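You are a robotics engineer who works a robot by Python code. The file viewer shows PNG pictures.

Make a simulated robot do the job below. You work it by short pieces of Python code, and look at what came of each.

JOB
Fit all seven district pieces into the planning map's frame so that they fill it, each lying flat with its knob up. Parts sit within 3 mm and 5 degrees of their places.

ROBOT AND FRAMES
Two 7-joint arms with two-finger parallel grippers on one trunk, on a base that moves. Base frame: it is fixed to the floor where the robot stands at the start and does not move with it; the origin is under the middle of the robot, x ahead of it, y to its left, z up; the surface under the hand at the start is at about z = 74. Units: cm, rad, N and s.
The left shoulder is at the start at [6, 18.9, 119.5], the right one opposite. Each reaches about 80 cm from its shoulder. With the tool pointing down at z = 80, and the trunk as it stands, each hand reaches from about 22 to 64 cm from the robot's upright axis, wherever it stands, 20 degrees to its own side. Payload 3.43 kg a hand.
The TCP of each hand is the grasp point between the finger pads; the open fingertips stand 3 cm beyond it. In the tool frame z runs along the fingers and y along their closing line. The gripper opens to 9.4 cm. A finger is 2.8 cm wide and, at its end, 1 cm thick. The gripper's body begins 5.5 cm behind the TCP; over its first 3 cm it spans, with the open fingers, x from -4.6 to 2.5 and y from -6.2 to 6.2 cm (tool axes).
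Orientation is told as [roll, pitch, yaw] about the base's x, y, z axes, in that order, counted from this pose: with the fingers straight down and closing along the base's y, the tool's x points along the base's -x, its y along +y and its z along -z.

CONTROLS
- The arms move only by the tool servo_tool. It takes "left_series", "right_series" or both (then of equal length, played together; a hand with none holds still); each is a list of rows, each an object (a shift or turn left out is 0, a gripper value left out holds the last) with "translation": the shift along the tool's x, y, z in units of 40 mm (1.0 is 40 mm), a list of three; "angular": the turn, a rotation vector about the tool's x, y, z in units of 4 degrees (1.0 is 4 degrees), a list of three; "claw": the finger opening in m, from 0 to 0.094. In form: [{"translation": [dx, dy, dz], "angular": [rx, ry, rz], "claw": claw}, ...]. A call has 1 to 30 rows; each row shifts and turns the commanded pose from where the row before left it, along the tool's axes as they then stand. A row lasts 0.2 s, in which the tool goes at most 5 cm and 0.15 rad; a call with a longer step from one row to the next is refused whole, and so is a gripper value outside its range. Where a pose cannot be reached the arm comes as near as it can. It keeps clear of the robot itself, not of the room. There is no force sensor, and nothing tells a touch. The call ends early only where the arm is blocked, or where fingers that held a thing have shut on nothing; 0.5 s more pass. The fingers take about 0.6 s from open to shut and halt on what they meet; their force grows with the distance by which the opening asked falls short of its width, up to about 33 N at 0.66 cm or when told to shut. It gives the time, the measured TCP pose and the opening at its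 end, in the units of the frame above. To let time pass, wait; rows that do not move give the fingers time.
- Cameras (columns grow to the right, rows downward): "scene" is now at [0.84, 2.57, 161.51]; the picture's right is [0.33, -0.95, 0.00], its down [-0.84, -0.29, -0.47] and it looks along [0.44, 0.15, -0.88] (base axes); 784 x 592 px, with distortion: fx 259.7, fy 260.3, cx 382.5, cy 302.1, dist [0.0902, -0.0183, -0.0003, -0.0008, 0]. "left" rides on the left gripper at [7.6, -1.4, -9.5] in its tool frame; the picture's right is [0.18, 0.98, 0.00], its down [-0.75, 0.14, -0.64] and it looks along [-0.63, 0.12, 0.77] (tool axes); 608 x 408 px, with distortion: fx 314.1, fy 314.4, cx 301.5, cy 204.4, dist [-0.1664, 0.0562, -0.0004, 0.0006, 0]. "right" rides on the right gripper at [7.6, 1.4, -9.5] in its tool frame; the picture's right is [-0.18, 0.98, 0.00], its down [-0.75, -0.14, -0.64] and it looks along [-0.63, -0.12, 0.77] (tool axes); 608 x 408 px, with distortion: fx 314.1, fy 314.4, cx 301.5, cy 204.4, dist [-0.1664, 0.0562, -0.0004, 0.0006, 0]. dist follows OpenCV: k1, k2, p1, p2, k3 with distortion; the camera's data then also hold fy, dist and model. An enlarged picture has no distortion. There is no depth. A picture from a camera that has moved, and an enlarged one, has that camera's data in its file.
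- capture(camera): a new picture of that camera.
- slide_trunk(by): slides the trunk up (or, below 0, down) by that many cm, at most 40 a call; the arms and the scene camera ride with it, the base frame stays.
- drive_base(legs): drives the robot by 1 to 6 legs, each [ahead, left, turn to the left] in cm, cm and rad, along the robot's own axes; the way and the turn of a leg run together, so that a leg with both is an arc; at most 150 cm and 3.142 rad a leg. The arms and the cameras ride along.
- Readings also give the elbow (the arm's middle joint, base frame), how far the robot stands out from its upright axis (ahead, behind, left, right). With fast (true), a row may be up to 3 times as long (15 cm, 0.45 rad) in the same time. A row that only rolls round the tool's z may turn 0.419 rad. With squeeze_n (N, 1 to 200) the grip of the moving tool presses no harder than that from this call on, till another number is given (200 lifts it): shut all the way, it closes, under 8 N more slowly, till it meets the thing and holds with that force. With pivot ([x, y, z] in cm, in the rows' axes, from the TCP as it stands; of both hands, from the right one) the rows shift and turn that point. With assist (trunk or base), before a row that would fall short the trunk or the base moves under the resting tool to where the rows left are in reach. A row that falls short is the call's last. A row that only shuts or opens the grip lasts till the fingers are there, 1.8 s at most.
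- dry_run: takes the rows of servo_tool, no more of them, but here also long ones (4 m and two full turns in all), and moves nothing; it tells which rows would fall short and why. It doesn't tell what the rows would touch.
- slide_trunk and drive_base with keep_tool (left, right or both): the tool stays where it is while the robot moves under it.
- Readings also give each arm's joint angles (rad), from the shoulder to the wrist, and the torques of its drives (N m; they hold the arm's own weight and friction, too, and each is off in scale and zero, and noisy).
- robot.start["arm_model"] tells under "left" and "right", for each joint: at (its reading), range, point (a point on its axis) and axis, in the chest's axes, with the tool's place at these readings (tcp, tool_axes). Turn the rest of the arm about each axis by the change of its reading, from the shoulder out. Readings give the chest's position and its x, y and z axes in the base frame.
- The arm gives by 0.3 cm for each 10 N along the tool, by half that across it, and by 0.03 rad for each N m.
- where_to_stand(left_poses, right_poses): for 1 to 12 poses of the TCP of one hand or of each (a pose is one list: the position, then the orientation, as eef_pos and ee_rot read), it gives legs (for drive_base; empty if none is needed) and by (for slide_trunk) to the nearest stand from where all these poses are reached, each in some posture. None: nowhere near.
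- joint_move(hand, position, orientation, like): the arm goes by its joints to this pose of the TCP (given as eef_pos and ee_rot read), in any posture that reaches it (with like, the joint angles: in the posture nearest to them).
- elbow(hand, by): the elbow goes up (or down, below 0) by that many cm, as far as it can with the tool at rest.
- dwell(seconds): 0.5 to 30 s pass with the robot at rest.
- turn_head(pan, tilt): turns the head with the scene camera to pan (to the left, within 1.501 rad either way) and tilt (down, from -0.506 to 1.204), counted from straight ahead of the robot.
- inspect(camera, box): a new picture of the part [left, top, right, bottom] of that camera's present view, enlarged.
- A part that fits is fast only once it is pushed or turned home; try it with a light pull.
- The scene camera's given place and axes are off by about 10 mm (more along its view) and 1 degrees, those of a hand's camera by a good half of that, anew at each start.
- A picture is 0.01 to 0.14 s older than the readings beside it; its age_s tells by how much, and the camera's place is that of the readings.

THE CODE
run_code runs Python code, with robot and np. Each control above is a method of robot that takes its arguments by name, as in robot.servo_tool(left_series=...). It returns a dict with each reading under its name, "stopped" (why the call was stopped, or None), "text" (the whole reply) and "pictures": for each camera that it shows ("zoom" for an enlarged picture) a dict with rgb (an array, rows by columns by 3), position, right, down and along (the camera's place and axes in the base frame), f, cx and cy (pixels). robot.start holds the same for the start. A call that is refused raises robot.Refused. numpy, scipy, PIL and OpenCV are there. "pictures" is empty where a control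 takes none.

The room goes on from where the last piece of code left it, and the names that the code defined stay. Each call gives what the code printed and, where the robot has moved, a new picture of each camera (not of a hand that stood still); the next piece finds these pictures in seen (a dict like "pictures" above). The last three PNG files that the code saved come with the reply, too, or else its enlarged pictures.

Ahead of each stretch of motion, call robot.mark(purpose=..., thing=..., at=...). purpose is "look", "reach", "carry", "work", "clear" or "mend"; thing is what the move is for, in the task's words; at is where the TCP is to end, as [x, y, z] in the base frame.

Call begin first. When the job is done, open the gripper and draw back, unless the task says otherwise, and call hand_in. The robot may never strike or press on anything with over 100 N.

Request:
begin()

```text
The code runs in /workdir/runs/start0.
t: 0.0
left_eef_pos: [17.29, 52.91, 103.95]
left_ee_rot: [-0.002, 0.0, -0.001]
left_opening: 9.42
left_joint angles: [1.25, 0.267, 0.445, 1.813, 0.0, 0.616, -1.25]
left_joint torques: [-0.67, -12.52, -9.89, -4.78, -0.02, 0.13, 0.09]
left_elbow: [11.21, 35.41, 144.55]
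right_eef_pos: [35.0, 0.48, 98.99]
right_ee_rot: [-0.003, 0.0, 0.001]
right_opening: 9.39
right_joint angles: [-0.586, 0.403, 0.401, 1.899, 0.002, 0.438, 0.585]
right_joint torques: [-0.26, -8.21, -7.04, -3.9, 0.03, -0.02, 0.0]
right_elbow: [22.58, -7.83, 142.47]
trunk travel left (down, up): [-76.7, 22.3]
robot x, y, heading: [-0.01, 0.02, 0.005]
stands out: [40.4, 23.0, 59.1, 27.8]
chest position: [0.21, 0.2, 119.39]
chest axes: [[1.0, 0.0, -0.0007], [0.0, 1.0, -0.0015], [0.0007, 0.0015, 1.0]]
head pan, tilt: [0.332, 1.086]
at 0 s; pictures: scene, right, left
```

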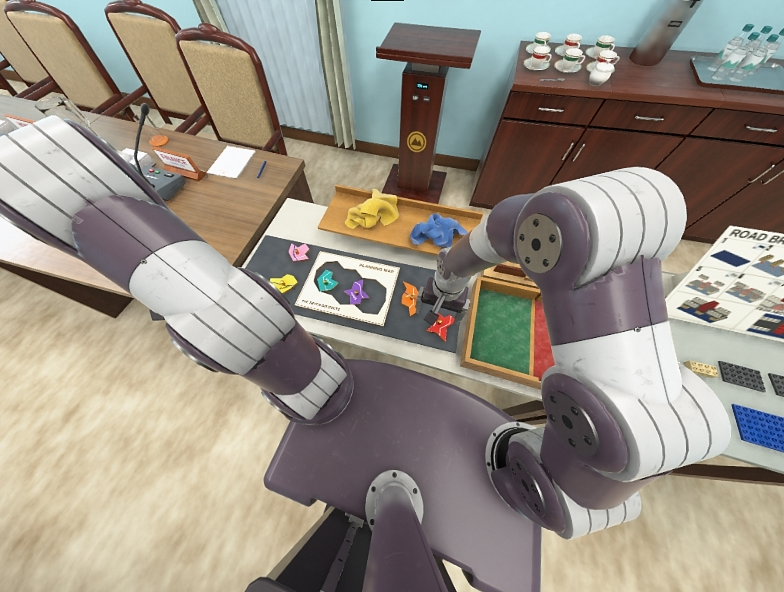

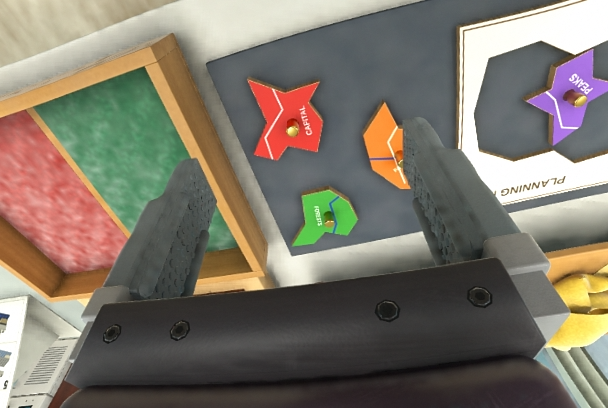

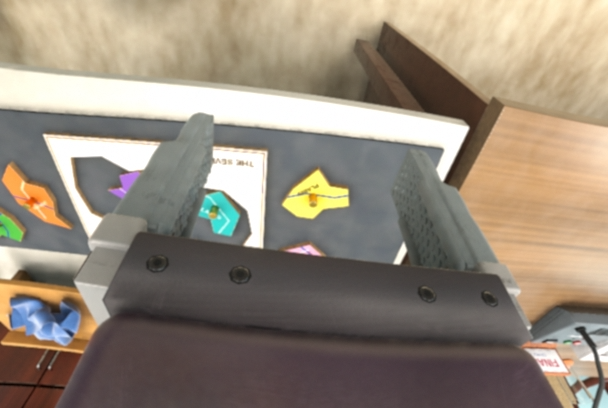

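```python
import os, json
from PIL import Image
print(robot.start.keys())
for k,v in robot.start['pictures'].items():
    print(k,{a:(b if a!='rgb' else b.shape) for a,b in v.items()})
print(robot.start['arm_model'])
r=robot.inspect(camera='scene',box=[255,225,475,365])
print(r['text'])
z=r['pictures']['zoom']; print({a:(b if a!='rgb' else b.shape) for a,b in z.items()})
r2=robot.inspect(camera='scene',box=[290,240,410,330])
```

```text
dict_keys(['stopped', 'text', 't', 'left_eef_pos', 'left_ee_rot', 'left_opening', 'left_joint angles', 'left_joint torques', 'left_elbow', 'right_eef_pos', 'right_ee_rot', 'right_opening', 'right_joint angles', 'right_joint torques', 'right_elbow', 'trunk travel left (down, up)', 'robot x, y, heading', 'stands out', 'chest position', 'chest axes', 'head pan, tilt', 'pictures', 'arm_model'])
scene {'position': array([  0.84,   2.57, 161.51]), 'right': array([ 0.3258, -0.9455,  0.0012]), 'down': array([-0.8363, -0.2888, -0.466 ]), 'along': array([ 0.441 ,  0.1508, -0.8848]), 'f': 259.7, 'cx': 382.5, 'cy': 302.1, 'fy': 260.3, 'dist': array([ 0.0902, -0.0183, -0.0003, -0.0008,  0.    ]), 'model': 'radial', 'age_s': 0.113, 'rgb': (592, 784, 3)}
right {'position': array([ 27.27,   2.12, 108.52]), 'right': array([ 0.1848,  0.9828, -0.002 ]), 'down': array([ 0.7544, -0.1406,  0.6412]), 'along': array([ 0.6299, -0.1199, -0.7674]), 'f': 314.1, 'cx': 301.5, 'cy': 204.4, 'fy': 314.4, 'dist': array([-0.1664,  0.0562, -0.0004,  0.0006,  0.    ]), 'model': 'radial', 'age_s': 0.104, 'rgb': (408, 608, 3)}
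left {'position': array([  9.76,  51.44, 113.37]), 'right': array([-1.863e-01,  9.825e-01, -3.000e-04]), 'down': array([0.7533, 0.143 , 0.642 ]), 'along': array([ 0.6307,  0.1194, -0.7667]), 'f': 314.1, 'cx': 301.5, 'cy': 204.4, 'fy': 314.4, 'dist': array([-0.1664,  0.0562, -0.0004,  0.0006,  0.    ]), 'model': 'radial', 'age_s': 0.112, 'rgb': (408, 608, 3)}
{'left': {'at': [1.24931, 0.26756, 0.44436, 1.81287, -0.00035, 0.61645, -1.24896], 'range': [[-2.25147, 2.25147], [-0.31416, 2.70526], [-0.45379, 1.65806], [0.03491, 2.56563], [-2.86234, 2.86234], [-2.00713, 0.95993], [-3.00197, 3.00197]], 'point': [[5.92, 18.71, -9.93], [5.91, 18.7, 0.07], [7.23, 22.66, 15.39], [11.33, 34.97, 25.17], [13.81, 42.41, 20.13], [17.18, 52.53, 5.14], [17.18, 52.55, -1.86]], 'axis': [[-0.0007, -0.0015, 1.0], [-0.9488, 0.3159, -0.0002], [-0.9488, 0.3159, -0.0002], [-0.9488, 0.3159, -0.0002], [-0.1833, -0.5501, 0.8147], [-0.9487, 0.3162, 0.0], [-0.0006, -0.002, 1.0]], 'slides': [False, False, False, False, False, False, False], 'tcp': [17.19, 52.57, -15.36], 'tool_axes': [[-1.0, 0.0, -0.0006], [0.0, 1.0, 0.002], [0.0006, 0.002, -1.0]]}, 'right': {'at': [-0.58626, 0.40369, 0.40108, 1.89805, 0.00087, 0.43843, 0.58521], 'range': [[-2.25147, 2.25147], [-0.31416, 2.70526], [-0.45379, 1.65806], [0.03491, 2.56563], [-2.86234, 2.86234], [-2.00713, 0.95993], [-3.00197, 3.00197]], 'point': [[5.92, -19.05, -9.98], [5.91, -19.07, 0.02], [11.1, -15.64, 14.62], [22.63, -7.99, 23.15], [28.31, -4.21, 16.8], [34.83, 0.14, 0.16], [34.83, 0.15, -6.84]], 'axis': [[0.0007, 0.0015, -1.0], [-0.5532, 0.833, 0.0009], [-0.5532, 0.833, 0.0009], [-0.5532, 0.833, 0.0009], [0.3545, 0.2364, -0.9047], [-0.5525, 0.8335, 0.0013], [0.0007, 0.002, -1.0]], 'slides': [False, False, False, False, False, False, False], 'tcp': [34.84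, 0.18, -20.34], 'tool_axes': [[-1.0, -0.0001, -0.0007], [-0.0001, 1.0, 0.002], [0.0007, 0.002, -1.0]]}}
3.62 times; it has an f, cx and cy of its own
{'position': array([  0.84,   2.57, 161.51]), 'right': array([ 0.3258, -0.9455,  0.0012]), 'down': array([-0.8363, -0.2888, -0.466 ]), 'along': array([ 0.441 ,  0.1508, -0.8848]), 'f': 940.8, 'cx': 452.3, 'cy': 320.7, 'age_s': 0.113, 'rgb': (591, 784, 3)}
at 0 s; pictures: 002_zoom.png, 003_zoom.png
```

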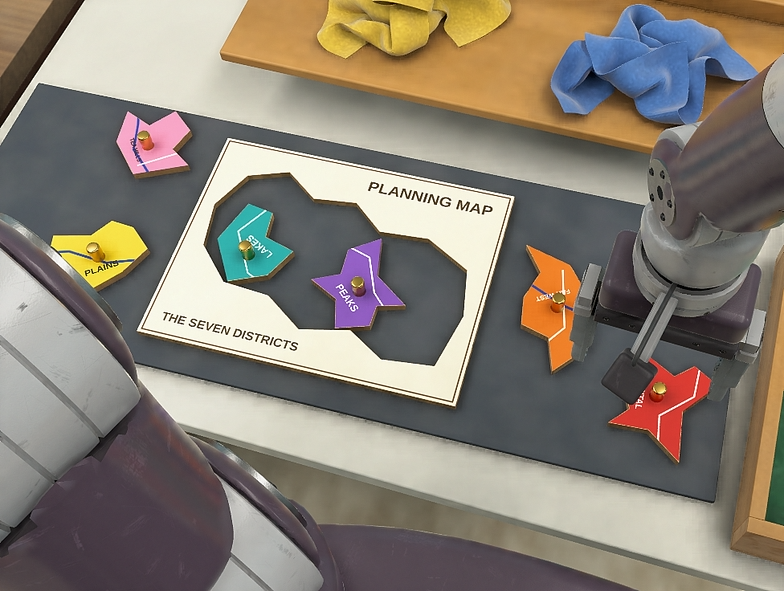

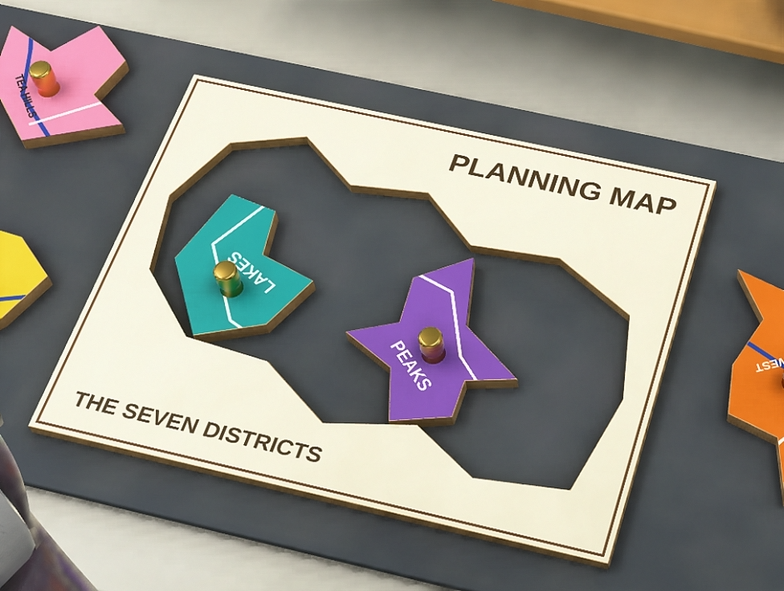

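```python
import cv2, pickle
PIC={}
def insp(name,cam,box):
    r=robot.inspect(camera=cam,box=[int(b) for b in box]); z=r['pictures']['zoom']; PIC[name]=z
    return z
def save(name,img): Image.fromarray(img).save(name)
for k in ['scene','left','right']: PIC['s_'+k]=robot.start['pictures'][k]
PIC['sc_all']=r['pictures']['zoom']; PIC['sc_frame']=r2['pictures']['zoom']
print({a:(b if a!='rgb' else b.shape) for a,b in PIC['sc_frame'].items()})
z=insp('sc_left','scene',[240,225,360,315])
z=insp('sc_right','scene',[370,260,490,350])
z=insp('r0_pcs','right',[220,50,460,270]); print({a:(b if a!='rgb' else b.shape) for a,b in z.items()})
```

```text
{'position': array([  0.84,   2.57, 161.51]), 'right': array([ 0.3258, -0.9455,  0.0012]), 'down': array([-0.8363, -0.2888, -0.466 ]), 'along': array([ 0.441 ,  0.1508, -0.8848]), 'f': 1713.6, 'cx': 602.9, 'cy': 407.0, 'age_s': 0.113, 'rgb': (591, 784, 3)}
{'position': array([ 27.27,   2.12, 108.52]), 'right': array([ 0.1848,  0.9828, -0.002 ]), 'down': array([ 0.7544, -0.1406,  0.6412]), 'along': array([ 0.6299, -0.1199, -0.7674]), 'f': 545.4, 'cx': 229.5, 'cy': 289.9, 'age_s': 0.104, 'rgb': (410, 608, 3)}
at 0 s; pictures: 004_zoom.png, 005_zoom.png, 006_zoom.png
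```

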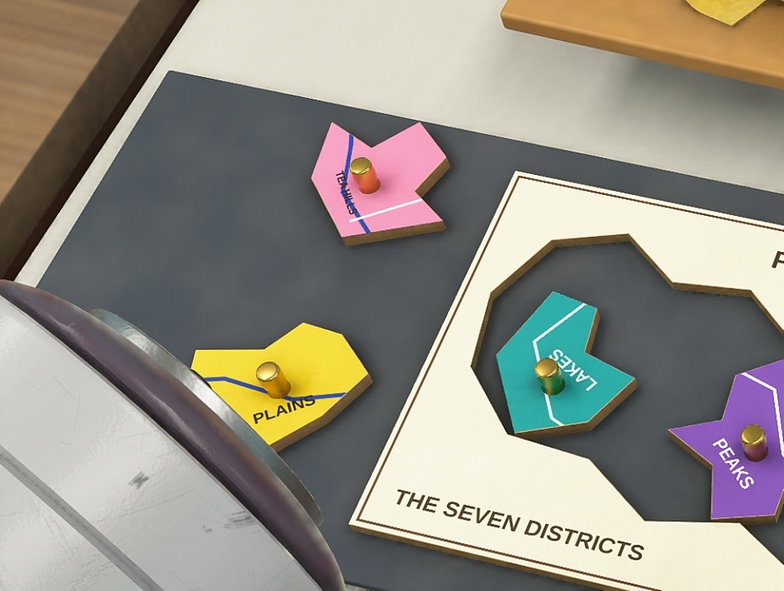

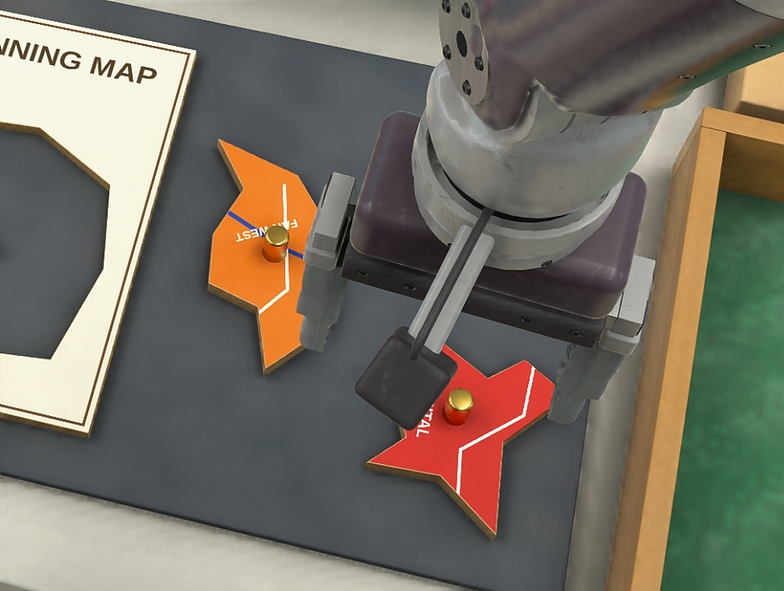

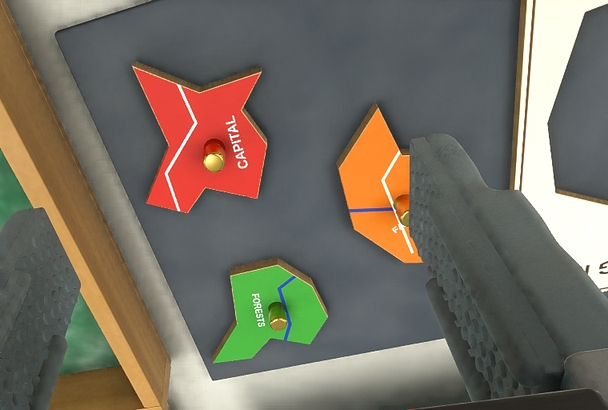

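```python
z=insp('r0_frame','right',[430,0,608,220])
z=insp('l0_a','left',[180,130,380,270])
z=insp('l0_b','left',[0,120,200,260])
```

```text
at 0 s; pictures: 007_zoom.png, 008_zoom.png, 009_zoom.png
```

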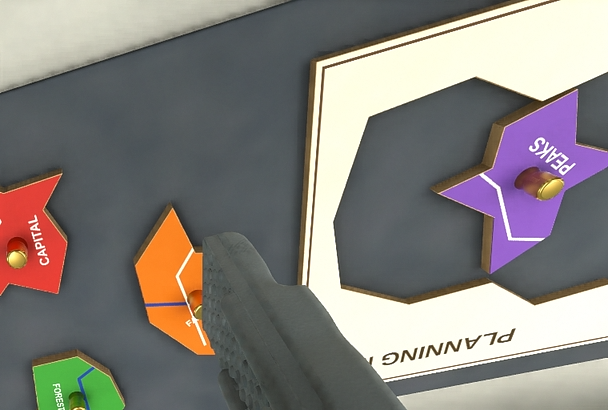

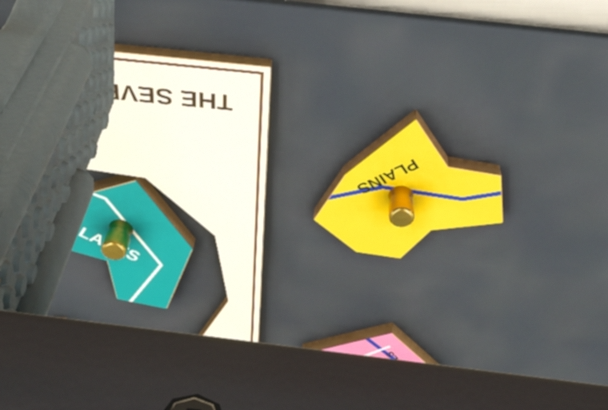

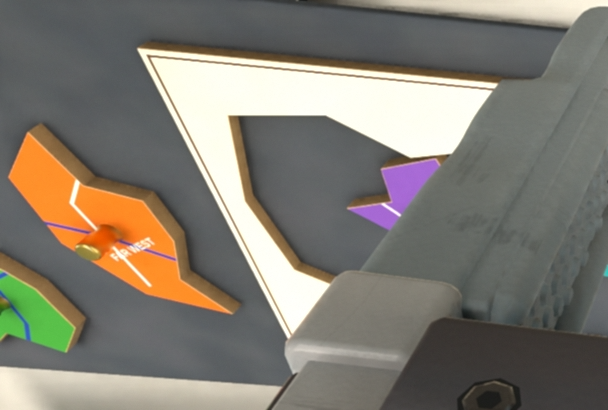

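```python
def Rm(p): return np.stack([p['right'],p['down'],p['along']],1)
def proj(p,P):
    P=np.asarray(P,float); q=(P-p['position'])@Rm(p)
    x=q[...,0]/q[...,2]; y=q[...,1]/q[...,2]
    if 'dist' in p:
        k1,k2,p1,p2,k3=p['dist']; r2=x*x+y*y; s=1+k1*r2+k2*r2*r2+k3*r2**3
        x,y=x*s+2*p1*x*y+p2*(r2+2*x*x), y*s+p1*(r2+2*y*y)+2*p2*x*y
    return np.stack([p['f']*x+p['cx'],p.get('fy',p['f'])*y+p['cy']],-1)
def ray(p,uv):
    uv=np.asarray(uv,float); sh=uv.shape
    xy=(uv.reshape(-1,2)-[p['cx'],p['cy']])/[p['f'],p.get('fy',p['f'])]
    if 'dist' in p:
        xy=cv2.undistortPointsIter(xy.reshape(-1,1,2),np.eye(3),np.array(p['dist']),None,None,(3,50,1e-9)).reshape(-1,2)
    d=np.c_[xy,np.ones(len(xy))]@Rm(p).T
    return d.reshape(sh[:-1]+(3,))
def bp(p,uv,z):
    d=ray(p,uv); t=(z-p['position'][2])/d[...,2]
    return p['position']+d*t[...,None]
def ortho(p,z,x0,x1,y0,y1,s=20):
    # image right = -y, image down = -x
    xs=x1-(np.arange(int((x1-x0)*s))+0.5)/s; ys=y1-(np.arange(int((y1-y0)*s))+0.5)/s
    X,Y=np.meshgrid(xs,ys,indexing='ij')
    uv=proj(p,np.stack([X,Y,np.full_like(X,z)],-1)).astype(np.float32)
    return cv2.remap(p['rgb'],uv[...,0],uv[...,1],cv2.INTER_CUBIC)
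print(bp(PIC['sc_all'],[[228,139],[515,196],[456,404],[137,330],[40,84],[716,500]],75))
ims=[ortho(PIC[k],75.2,25,65,-12,62,16) for k in ['sc_all','s_right','s_left']]
for i,m in enumerate(ims): save(f'o{i}.png',m)
```

```text
[[ 57.94590794  49.57385788  75.        ]
 [ 61.13363669  15.82226379  75.        ]
 [ 35.23956834  13.92124935  75.        ]
 [ 32.29599447  47.76129385  75.        ]
 [ 58.12736959  74.40837246  75.        ]
 [ 33.9885375  -12.47453899  75.        ]]
at 0 s; pictures: o0.png, o1.png, o2.png
```

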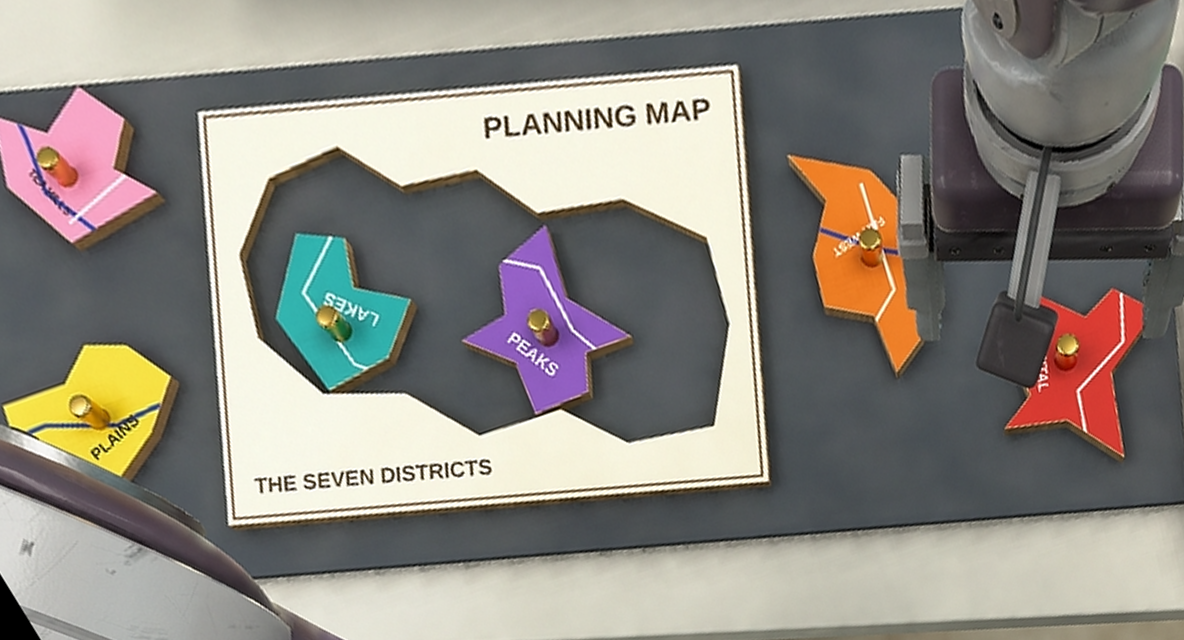

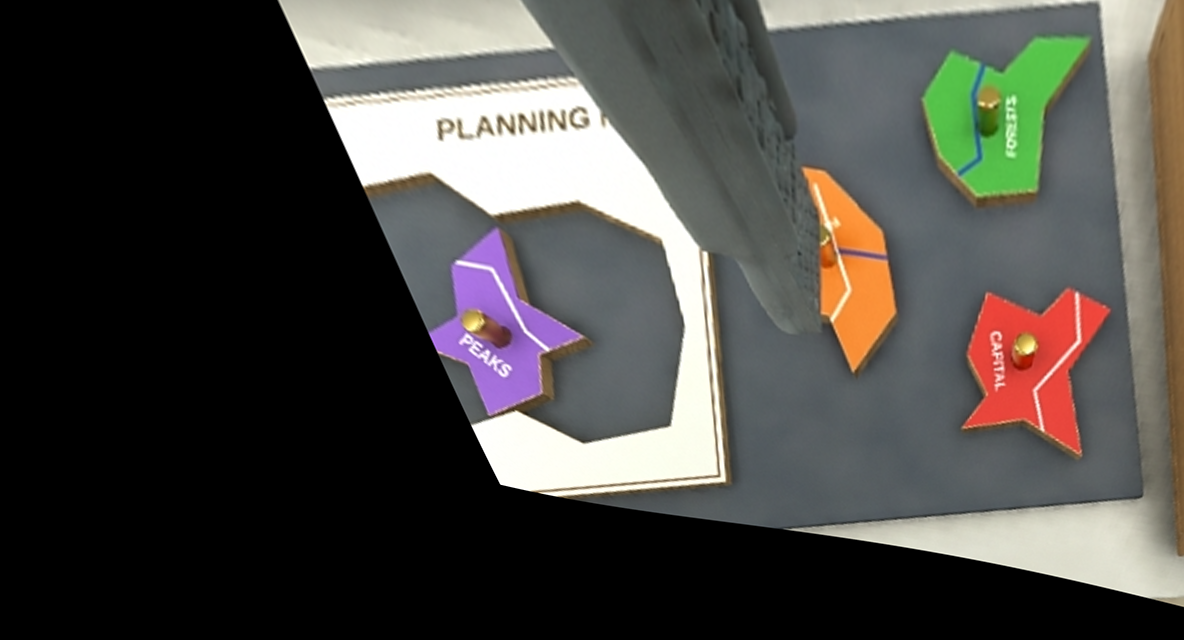

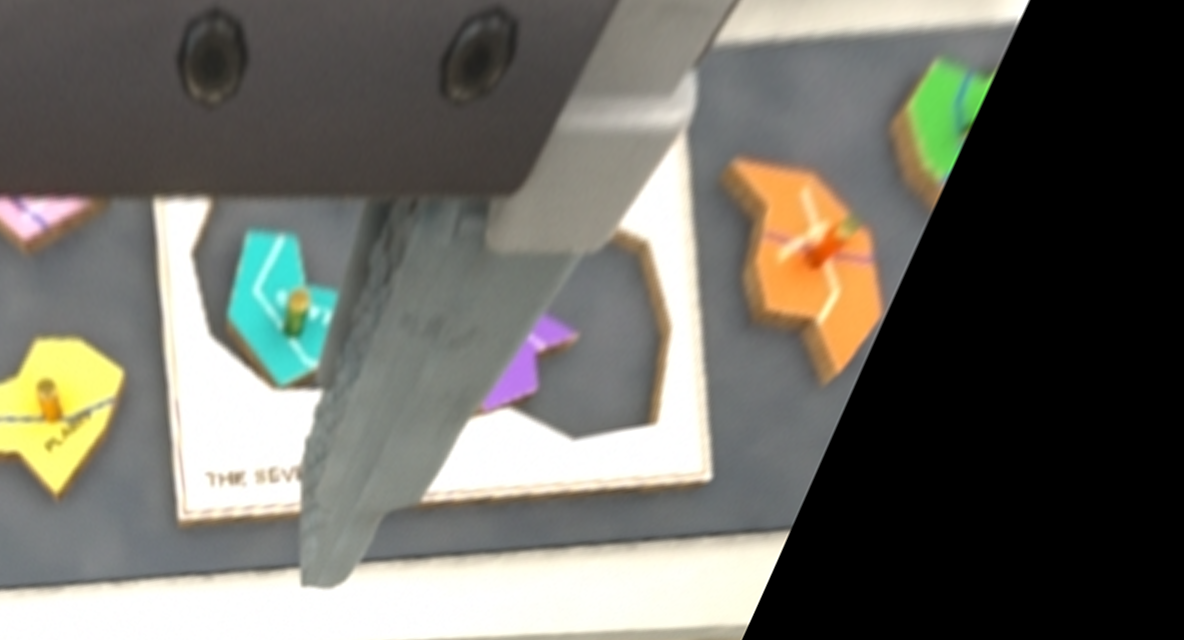

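```python
z=insp('r0_red','right',[225,68,345,168])
z=insp('r0_green','right',[275,178,375,255])
z=insp('r0_purple','right',[505,38,608,155])
for k in ['r0_red','r0_green','r0_purple']: print(PIC[k]['f'])
```

```text
1218.9
1653.0
947.0
at 0 s; pictures: 010_zoom.png, 011_zoom.png, 012_zoom.png
```

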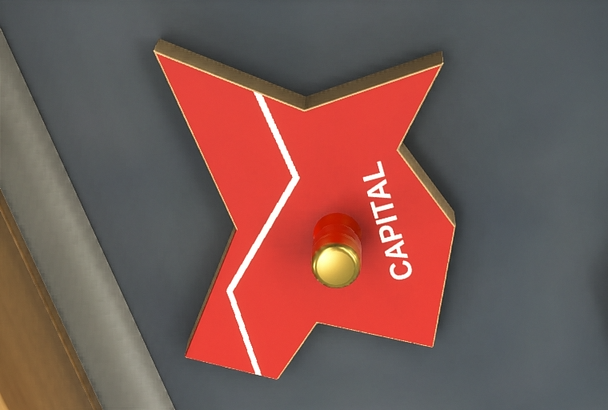

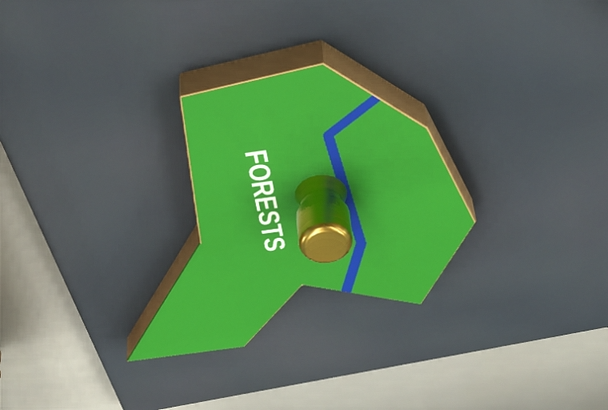

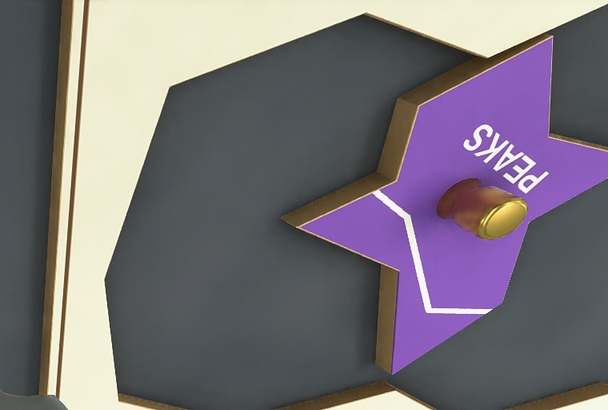

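```python
z=insp('l0_orange','left',[0,155,90,240])
z=insp('l0_yellow','left',[266,160,366,227])
z=insp('r0_orange','right',[335,95,445,195])
for k in ['l0_orange','l0_yellow','r0_orange']: print(PIC[k]['f'])
```

```text
1332.8
1893.5
1214.6
at 0 s; pictures: 013_zoom.png, 014_zoom.png, 015_zoom.png
```

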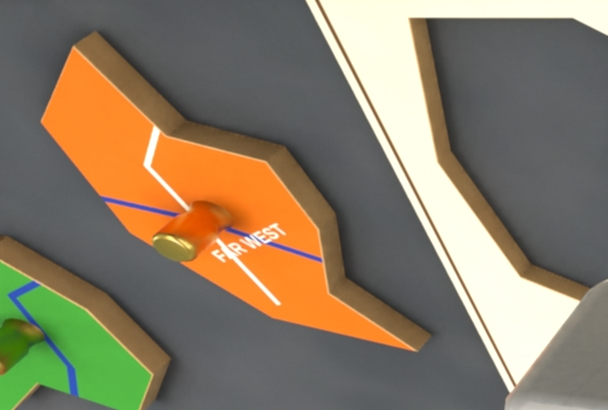

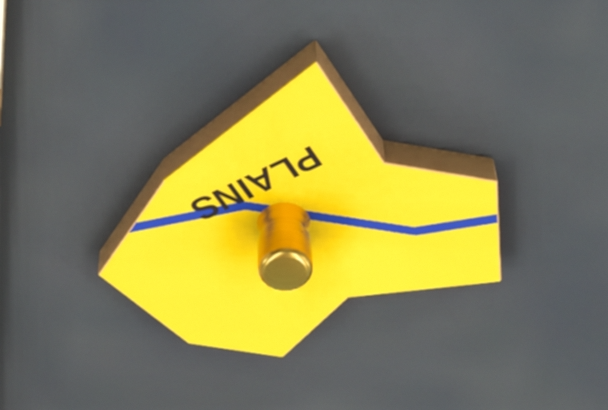

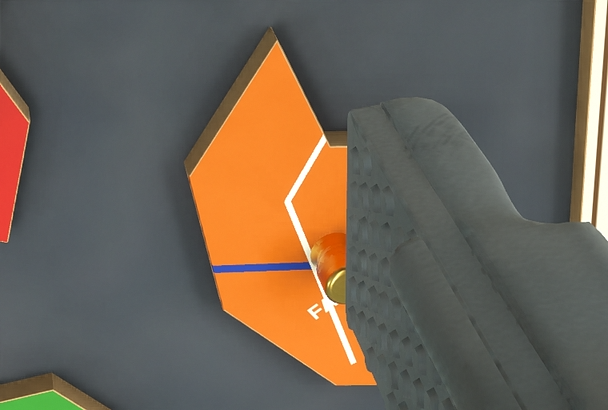

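```python
CO={
'hole':('sc_frame',[(232,143),(307,138),(351,185),(429,193),(472,246),(560,259),(629,318),(624,398),(570,489),(473,477),(418,425),(324,422),(268,360),(188,335),(150,268),(169,195)]),
'teal':('sc_frame',[(232,194),(274,208),(265,257),(314,284),(267,325),(193,334),(175,257)]),
'purple':('sc_frame',[(474,258),(469,330),(517,380),(466,380),(454,418),(389,421),(389,367),(346,332),(406,321),(413,279)]),
'pink':('sc_left',[(333,122),(372,147),(419,122),(447,158),(415,192),(443,221),(342,237),(311,179)]),
'yellow':('l0_yellow',[(316,61),(384,162),(497,180),(500,280),(348,298),(283,357),(189,343),(99,275),(161,183)]),
'red':('r0_red',[(154,51),(305,110),(442,63),(398,150),(454,226),(434,347),(317,322),(278,379),(186,357),(237,230)]),
'green':('r0_green',[(181,96),(324,63),(427,127),(475,221),(422,304),(302,285),(246,347),(128,361),(200,243)]),
'orange':('l0_orange',[(74,46),(168,136),(268,162),(318,227),(329,293),(417,351),(274,318),(123,229),(41,121)]),
}
def area(P): return 0.5*np.sum(P[:,0]*np.roll(P[:,1],-1)-P[:,1]*np.roll(P[:,0],-1))
PO={}
for k,(pn,uv) in CO.items():
    P=bp(PIC[pn],uv,75.2)[:,:2]
    if area(P)<0: P=P[::-1]; CO[k]=(pn,uv[::-1])
    PO[k]=P
    e=np.roll(P,-1,0)-P; L=np.linalg.norm(e,axis=1); a=np.degrees(np.arctan2(e[:,1],e[:,0])); t=(a-np.roll(a,1)+180)%360-180
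    print(k,'area',round(area(P),1)); print('  L',L.round(1)); print('  interior',(180-t).round(0))
print(sum(area(PO[k]) for k in PO if k!='hole'))
```

```text
hole area 399.1
  L [5.3 5.4 5.1 5.4 5.3 4.6 5.5 6.5 5.3 5.8 5.4 4.7 4.8 4.6 4.6 5.2]
  interior [144. 143. 140. 210. 133. 223. 142. 110. 156. 132. 145. 224. 133. 223.
 125. 136.]
teal area 48.1
  L [5.6 4.3 3.8 3.6 3.5 2.8 5.4]
  interior [130.  99. 140.  80. 242. 108. 102.]
purple area 49.7
  L [2.9 3.5 3.5 3.5 3.7 2.5 2.9 4.4 5.  3.9]
  interior [118. 253.  54. 225.  90. 107. 256.  49. 222.  66.]
pink area 52.5
  L [5.2 6.2 3.  3.2 3.6 3.4 3.5 4.6]
  interior [141. 109.  59. 254. 112.  90. 253.  62.]
yellow area 55.8
  L [3.5 3.4 2.6 2.7 4.  3.3 2.9 3.5 5.3]
  interior [163. 107. 146. 117. 223.  92. 108. 228.  77.]
red area 53.6
  L [4.7 3.  2.4 3.7 4.1 2.8 2.6 3.9 4.3 5.4]
  interior [224.  82. 107. 251.  83. 137. 242.  46. 220.  48.]
green area 60.9
  L [5.2 3.5 3.  3.6 3.4 3.7 3.5 3.8 5.2]
  interior [209.  57. 131. 252.  97. 134. 153. 127. 101.]
orange area 63.0
  L [4.9 5.4 5.  3.6 3.6 3.  3.1 3.8 4.4]
  interior [137. 143. 144.  39. 233. 155. 114. 236.  59.]
383.48122801986665
at 0 s; pictures: none, as the robot has not moved
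```

```python
from matplotlib.path import Path as _P
```

```text
Traceback (most recent call last):
  File "code8", line 2, in <module>
    from matplotlib.path import Path as _P
ModuleNotFoundError: No module named 'matplotlib'
at 0 s; pictures: none, as the robot has not moved
```

```python
def R2(a): return np.array([[np.cos(a),-np.sin(a)],[np.sin(a),np.cos(a)]])
S=10; X0,Y0=30,10; H,W=340,430
def rast(P,er=0):
    m=np.zeros((H,W),np.uint8); pts=np.c_[(P[:,1]-Y0)*S,(P[:,0]-X0)*S]
    cv2.fillPoly(m,[np.round(pts*16).astype(np.int32)],1,shift=4)
    if er: m=cv2.erode(m,cv2.getStructuringElement(cv2.MORPH_ELLIPSE,(2*er+1,2*er+1)))
    return m
names=[k for k in PO if k!='hole']
hole=PO['hole']; hm=rast(hole)
def cands(k,edges,free):
    P=PO[k]; out=[]
    for i in range(len(P)):
        a,b=P[i],P[(i+1)%len(P)]
        for (c,d) in edges:
            L1=np.linalg.norm(b-a); L2=np.linalg.norm(d-c)
            if abs(L1-L2)>0.9: continue
            th=np.arctan2(*(d-c)[::-1])-np.arctan2(*(b-a)[::-1])
            Q=(P-(a+b)/2)@R2(th).T+(c+d)/2
            m=rast(Q,3)
            if m.sum()<area(P)*S*S*0.6: continue
            bad=(m&(1-free)).sum()
            if bad>60: continue
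            E=np.array(edges); Qn=np.roll(Q,-1,0)
            dd=np.linalg.norm(Q[:,None]-E[None,:,0],axis=2)+np.linalg.norm(Qn[:,None]-E[None,:,1],axis=2)
            n=(dd.min(1)<1.4).sum()
            out.append((n,bad,th,Q))
    out.sort(key=lambda t:(-t[0],t[1])); return out
edges=[(hole[i],hole[(i+1)%len(hole)]) for i in range(len(hole))]
for k in names:
    c=cands(k,edges,hm)
    print(k,[(int(n),int(b),round((np.degrees(th)+180)%360-180),Q.mean(0).round(0).tolist()) for n,b,th,Q in c[:8]])
```

```text
teal [(2, 0, 14, [46.0, 42.0]), (2, 0, 53, [44.0, 40.0]), (2, 0, 71, [42.0, 31.0]), (2, 0, -152, [47.0, 21.0]), (2, 0, -114, [50.0, 33.0]), (2, 0, -59, [51.0, 42.0]), (2, 0, 27, [47.0, 42.0]), (2, 0, 64, [45.0, 41.0])]
purple [(2, 0, 42, [51.0, 37.0]), (2, 0, -134, [42.0, 27.0]), (2, 0, 37, [49.0, 28.0]), (2, 0, 41, [51.0, 37.0])]
pink [(3, 0, 52, [42.0, 22.0]), (3, 0, 51, [42.0, 21.0]), (3, 0, 53, [42.0, 22.0]), (2, 0, -36, [48.0, 42.0]), (2, 0, 0, [46.0, 42.0]), (2, 0, 40, [45.0, 40.0]), (2, 0, -130, [48.0, 24.0]), (2, 0, 2, [46.0, 42.0])]
yellow [(1, 0, 134, [41.0, 26.0]), (1, 0, -55, [50.0, 29.0]), (1, 0, -51, [51.0, 37.0]), (1, 0, -55, [44.0, 38.0]), (1, 0, -38, [43.0, 29.0]), (1, 0, 134, [48.0, 26.0]), (1, 0, 137, [50.0, 35.0])]
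red [(2, 0, -82, [42.0, 27.0]), (2, 0, 89, [49.0, 29.0]), (2, 0, 94, [51.0, 37.0]), (2, 0, -179, [50.0, 37.0]), (2, 0, -82, [42.0, 27.0]), (2, 0, 90, [49.0, 29.0]), (2, 0, 93, [51.0, 37.0]), (1, 0, -61, [50.0, 35.0])]
green [(2, 0, -86, [43.0, 37.0]), (2, 0, -85, [43.0, 37.0]), (2, 0, -68, [42.0, 28.0]), (1, 0, -82, [42.0, 27.0]), (1, 0, 89, [49.0, 28.0]), (1, 0, 93, [50.0, 37.0]), (1, 0, 48, [42.0, 23.0]), (1, 0, -162, [50.0, 41.0])]
orange [(4, 0, -173, [46.0, 42.0]), (4, 0, 151, [48.0, 43.0]), (4, 0, 150, [48.0, 43.0]), (4, 0, 151, [48.0, 43.0]), (4, 0, 150, [49.0, 43.0]), (3, 0, -174, [46.0, 42.0]), (3, 4, 20, [47.0, 22.0]), (2, 0, -137, [45.0, 40.0])]
at 0 s; pictures: none, as the robot has not moved
```

```python
import time
def upd(edges,Q):
    E=list(edges); new=[]
    for i in range(len(Q)):
        a,b=Q[i],Q[(i+1)%len(Q)]
        dd=[np.linalg.norm(a-c)+np.linalg.norm(b-d) for c,d in E]
        if dd and min(dd)<1.4: E.pop(int(np.argmin(dd)))
        else: new.append((b,a))
    return E+new
beam=[(0,{},edges,hm)]
t0=time.time()
for depth in range(7):
    nb=[]; sn=set()
    for sc,pl,E,free in beam:
        for k in names:
            if k in pl: continue
            for n,b,th,Q in cands(k,E,free):
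                if n<2: continue
                p2=dict(pl); p2[k]=(th,Q)
                key=tuple(sorted((kk,int(round((np.degrees(v[0])%360)/12)),int(round(v[1][:,0].mean()/2)),int(round(v[1][:,1].mean()/2))) for kk,v in p2.items()))
                if key in sn: continue
                sn.add(key); nb.append((sc+n,p2,upd(E,Q),free&(1-rast(Q))))
    nb.sort(key=lambda t:len(t[2])); beam=nb[:30]
    print(depth,len(nb),[len(b[2]) for b in beam[:6]],round(time.time()-t0))
COL={'teal':(20,170,160),'purple':(140,70,190),'pink':(250,150,190),'yellow':(250,220,30),'red':(230,40,40),'green':(60,180,60),'orange':(250,130,30)}
def drawsol(pl,fn,extra=None):
    im=ortho(PIC['sc_all'],75.2,25,65,-12,62,16).copy()
    f=lambda P: np.round(np.c_[(62-P[:,1])*16,(65-P[:,0])*16]).astype(np.int32)
    for k,(th,Q) in pl.items():
        o=im.copy(); cv2.fillPoly(o,[f(Q)],COL[k]); im=cv2.addWeighted(im,.35,o,.65,0); cv2.polylines(im,[f(Q)],True,(0,0,0),1)
    save(fn,im)
SOL=beam[0][1]
for k,(th,Q) in SOL.items(): print(k,round((np.degrees(th)+180)%360-180),PO[k].mean(0).round(1),Q.mean(0).round(1))
drawsol(SOL,'sol.png')
```

```text
0 40 [17, 17, 17, 18, 19, 19] 0
1 779 [15, 15, 15, 17, 17, 17] 5
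2 564 [14, 14, 14, 14, 16, 16] 9
3 343 [14, 14, 14, 14, 14, 14] 12
4 225 [9, 9, 9, 9, 9, 9] 14
5 111 [7, 7, 7, 7, 7, 7] 15
6 80 [0, 0, 0, 0, 0, 0] 15
orange 151 [48.7 11.7] [48.4 42.6]
purple 42 [44.3 27.9] [50.6 36.7]
green -86 [58.5 -0.4] [43.2 36.6]
red 89 [42.4 -2.3] [49.2 28.8]
yellow -36 [39.7 59.5] [43.1 29.1]
pink 51 [55.2 57.3] [42.1 21.4]
teal -150 [46.  40.5] [47.4 21. ]
at 0 s; pictures: sol.png
```

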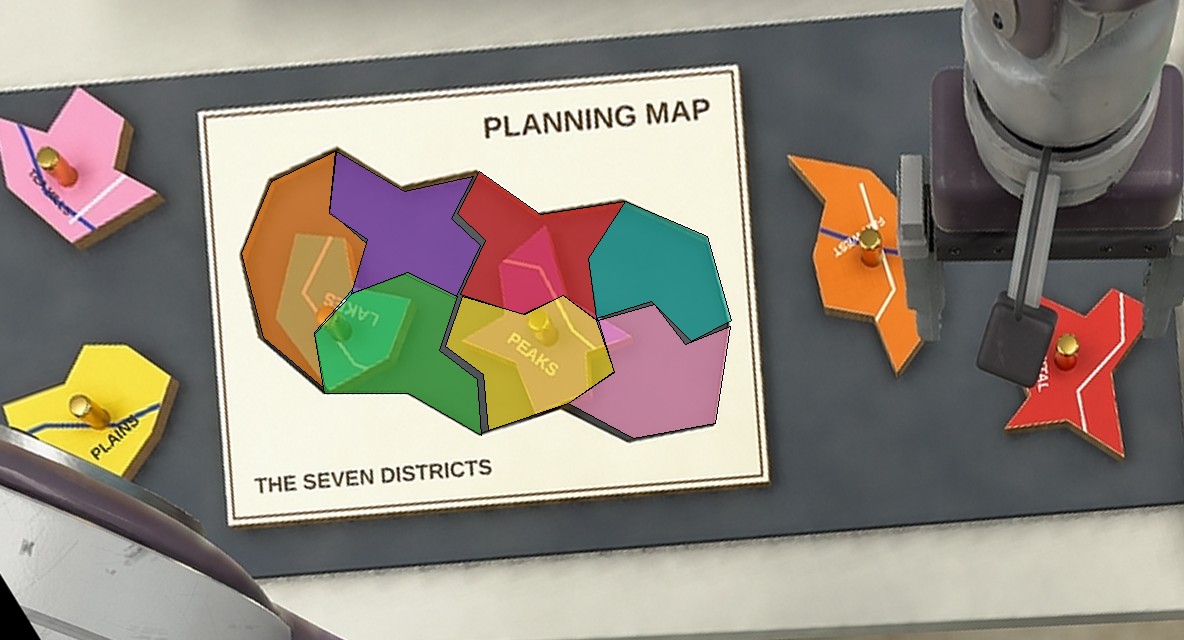

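```python
z=insp('sc_floor','scene',[440,330,784,592])
z=insp('sc_floor2','scene',[100,300,480,592])
def pose(x,y,z,yaw): return [x,y,z,0,0,float(np.radians(yaw))]
print(robot.where_to_stand(left_poses=[pose(54.5,55,78.5,-20),pose(39,58,78.5,20),pose(57.5,0,78.5,40),pose(42,-2,78.5,-45),pose(48,40,78.5,75),pose(48,18,78.5,-75)])['text'])
print(robot.where_to_stand(left_poses=[pose(54.5,55,78.5,-20),pose(39,58,78.5,20),pose(42,19,78.5,20)],right_poses=[pose(57.5,0,78.5,40),pose(42,-2,78.5,-45),pose(48,40,78.5,75),pose(48,18,78.5,-75)])['text'])
print(bp(PIC['s_scene'],[[505,410],[540,402],[520,422],[680,470],[784,478],[105,315],[247,585]],0))
print(bp(PIC['s_scene'],[[350,352],[540,395]],74),bp(PIC['s_left'],[[10,70],[466,122]],74))
```

```text
legs: [[7.5, 7.5, 0.0], [0.0, 0.0, -0.524]]
by: -20.0
legs: [[22.5, 22.5, 0.0]]
by: 0.0
[[ 3.90611440e+01 -5.75094170e+01  0.00000000e+00]
 [ 5.00850520e+01 -7.52277722e+01  0.00000000e+00]
 [ 3.57312210e+01 -6.56413674e+01 -2.84217094e-14]
 [ 4.10438846e+01 -1.38742704e+02  0.00000000e+00]
 [ 5.41759801e+01 -1.83638977e+02  0.00000000e+00]
 [ 1.47114834e+01  1.94430731e+02  0.00000000e+00]
 [-6.53596898e+01  4.02257147e+01  0.00000000e+00]]
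[[ 22.48251739  21.74760469  74.        ]
 [ 29.63118379 -39.50037132  74.        ]] [[26.59002439 15.27687106 74.        ]
 [23.04578973 77.43692729 74.        ]]
at 0 s; pictures: scene, 016_zoom.png, 017_zoom.png
```

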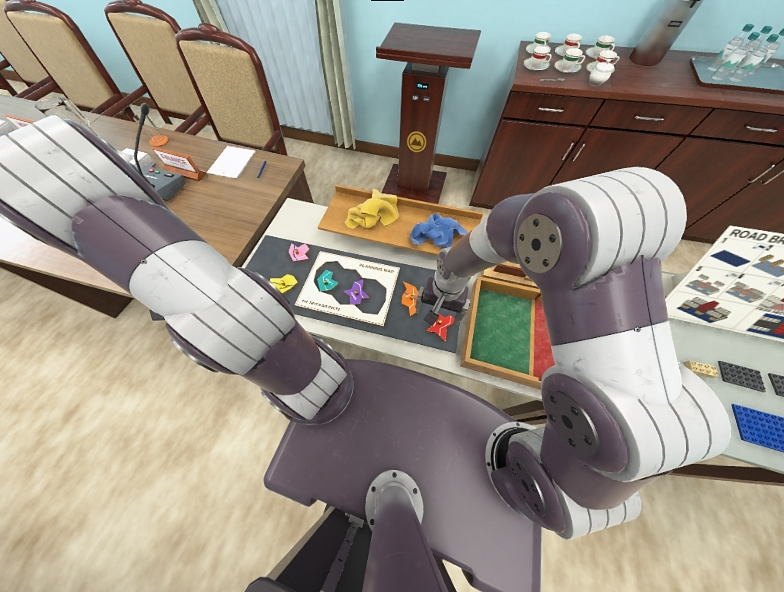

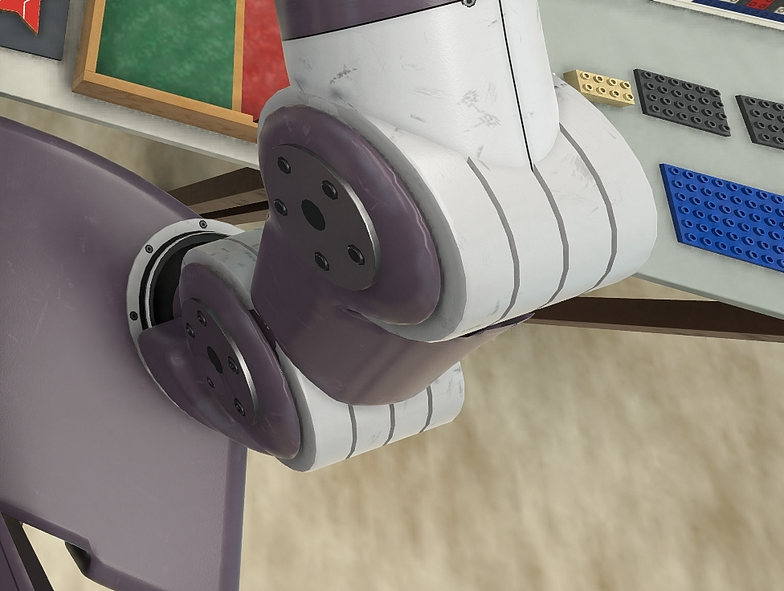

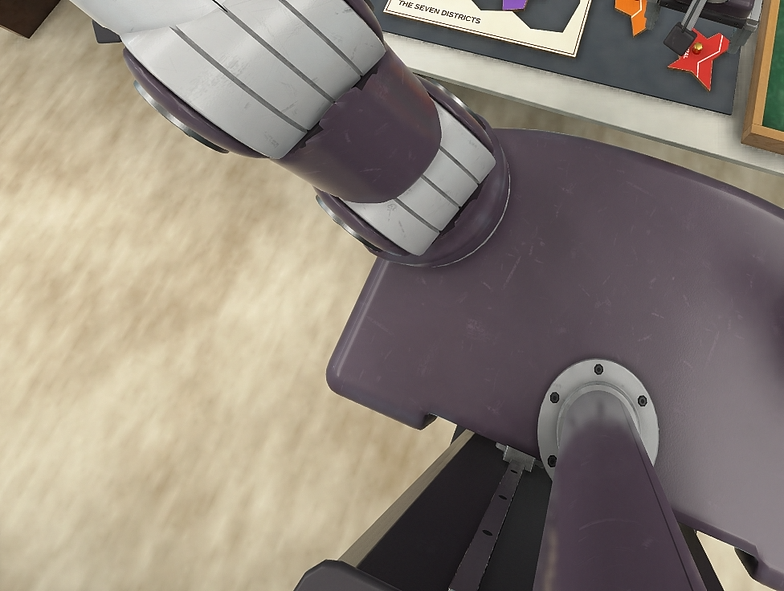

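```python
from scipy.optimize import least_squares
from scipy.spatial.transform import Rotation as Rot
from scipy.ndimage import map_coordinates
def edgefit(p,UV,w=5,minc=35,trim=0.12,ref=None,tol=60):
    """UV: polygon in px (undistorted zoom picture). returns list (edge idx, ptA, ptB, n, rms)"""
    img=p['rgb'].astype(float); Hh,Ww=img.shape[:2]; UV=np.asarray(UV,float); out=[]
    sg=np.sign(area(UV))
    if isinstance(ref,tuple): ref,flip=ref
    else: flip=1
    for i in range(len(UV)):
        a,b=UV[i],UV[(i+1)%len(UV)]; L=np.linalg.norm(b-a); t=(b-a)/L; n=flip*sg*np.array([t[1],-t[0]])
        ts=np.linspace(trim,1-trim,int(np.clip(L/2,8,150))); C=a+ts[:,None]*(b-a)
        ok=(C[:,0]>w+3)&(C[:,0]<Ww-w-4)&(C[:,1]>w+3)&(C[:,1]<Hh-w-4)
        if ok.sum()<6: continue
        C=C[ok]; ts=ts[ok]; ss=np.arange(-w-2,w+2.01,0.25)
        G=C[:,None]+ss[None,:,None]*n
        pr=np.stack([map_coordinates(img[...,c],[G[...,1],G[...,0]],order=1) for c in range(3)],-1)
        pts=[]
        for j in range(len(C)):
            cin=pr[j,:8].mean(0)
            if np.abs(pr[j,:8]-cin).max()>18: continue
            if ref is not None and not ref(cin): continue
            d=np.linalg.norm(pr[j]-cin,axis=1)
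            k=np.argmax(d>minc)
            if d[k]<=minc or k<6: continue
            th=max(0.5*d[k:k+9].max(),minc*0.6)
            k0=max(k-4,1); k2=k0+np.argmax(d[k0:]>th)
            if d[k2]==d[k2-1]: continue
            s=ss[k2-1]+0.25*np.clip((th-d[k2-1])/(d[k2]-d[k2-1]),0,1); pts.append((ts[j],s))
        if len(pts)<6: continue
        pts=np.array(pts); best=None; rng=np.random.default_rng(0)
        for it in range(60):
            q=pts[rng.choice(len(pts),2,replace=False)]
            m=(q[1,1]-q[0,1])/(q[1,0]-q[0,0])
            if abs(m)/L>0.2: continue
            inl=np.abs(pts[:,1]-q[0,1]-m*(pts[:,0]-q[0,0]))<0.6
            if best is None or inl.sum()>best.sum(): best=inl
        if best is None or best.sum()<6 or best.sum()<0.45*len(pts): continue
        q=pts[best]; c=np.polyfit(q[:,0],q[:,1],1); rms=np.std(q[:,1]-np.polyval(c,q[:,0]))
        t0,t1=np.percentile(q[:,0],[10,90])
        if (t1-t0)*L<10: continue
        out.append((i,a+t0*(b-a)+np.polyval(c,t0)*n,a+t1*(b-a)+np.polyval(c,t1)*n,len(q),rms))
    return out
def hsv(c): return cv2.cvtColor(np.uint8([[np.clip(c,0,255)]]),cv2.COLOR_RGB2HSV)[0,0].astype(int)
HUE={'teal':87,'purple':136,'pink':168,'yellow':27,'red':1,'green':59,'orange':13}
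def reff(k):
    if k in('hole','outer'):
        f=lambda c: c.min()>170 and hsv(c)[1]<60
        return (f,-1 if k=='hole' else 1)
    def f(c):
        h,s,v=hsv(c); return abs((h-HUE[k]+90)%180-90)<8 and s>(45 if k=='pink' else 90) and v>80
    return (f,1)
def showfit(p,fits,fn,sc=2):
    im=cv2.resize(p['rgb'],None,fx=sc,fy=sc,interpolation=cv2.INTER_CUBIC)
    for i,a,b,n,rms in fits:
        cv2.line(im,tuple(np.round(((a+.5)*sc-.5)*16).astype(int)),tuple(np.round(((b+.5)*sc-.5)*16).astype(int)),(0,0,255),1,cv2.LINE_AA,4)
    save(fn,im)
CO['outer']=('sc_frame',[(194,74),(30,428),(608,563),(716,181)])
PO['outer']=bp(PIC['sc_frame'],CO['outer'][1],75.2)[:,:2]; print(area(PO['outer']))
F=[]
for k in ['hole','outer','teal','purple']:
    f=edgefit(PIC['sc_frame'],CO[k][1],w=2.5 if k=='outer' else 4,ref=reff(k)); F+=f; print(k,[(i,n,round(r,2)) for i,a,b,n,r in f])
showfit(PIC['sc_frame'],F,'f1.png')
f=edgefit(PIC['r0_green'],CO['green'][1],ref=reff('green')); showfit(PIC['r0_green'],f,'f2.png')
```

```text
879.5067287605042
hole [(0, 37, np.float64(0.06)), (1, 38, np.float64(0.07)), (2, 41, np.float64(0.06)), (3, 41, np.float64(0.04)), (4, 47, np.float64(0.08)), (5, 37, np.float64(0.07)), (6, 48, np.float64(0.07)), (7, 52, np.float64(0.05)), (8, 40, np.float64(0.08)), (9, 45, np.float64(0.03)), (10, 44, np.float64(0.05)), (11, 34, np.float64(0.03)), (12, 39, np.float64(0.05)), (13, 32, np.float64(0.05)), (14, 37, np.float64(0.06)), (15, 40, np.float64(0.05))]
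outer [(1, 150, np.float64(0.05)), (2, 150, np.float64(0.08))]
teal [(0, 39, np.float64(0.07)), (1, 30, np.float64(0.14)), (2, 15, np.float64(0.08)), (3, 26, np.float64(0.22)), (4, 24, np.float64(0.1)), (5, 17, np.float64(0.07)), (6, 42, np.float64(0.06))]
purple [(0, 19, np.float64(0.09)), (1, 30, np.float64(0.13)), (2, 25, np.float64(0.3)), (3, 27, np.float64(0.09)), (4, 26, np.float64(0.33)), (5, 19, np.float64(0.26)), (6, 17, np.float64(0.15)), (7, 34, np.float64(0.11)), (8, 32, np.float64(0.1)), (9, 25, np.float64(0.13))]
at 0 s; pictures: f1.png, f2.png
```

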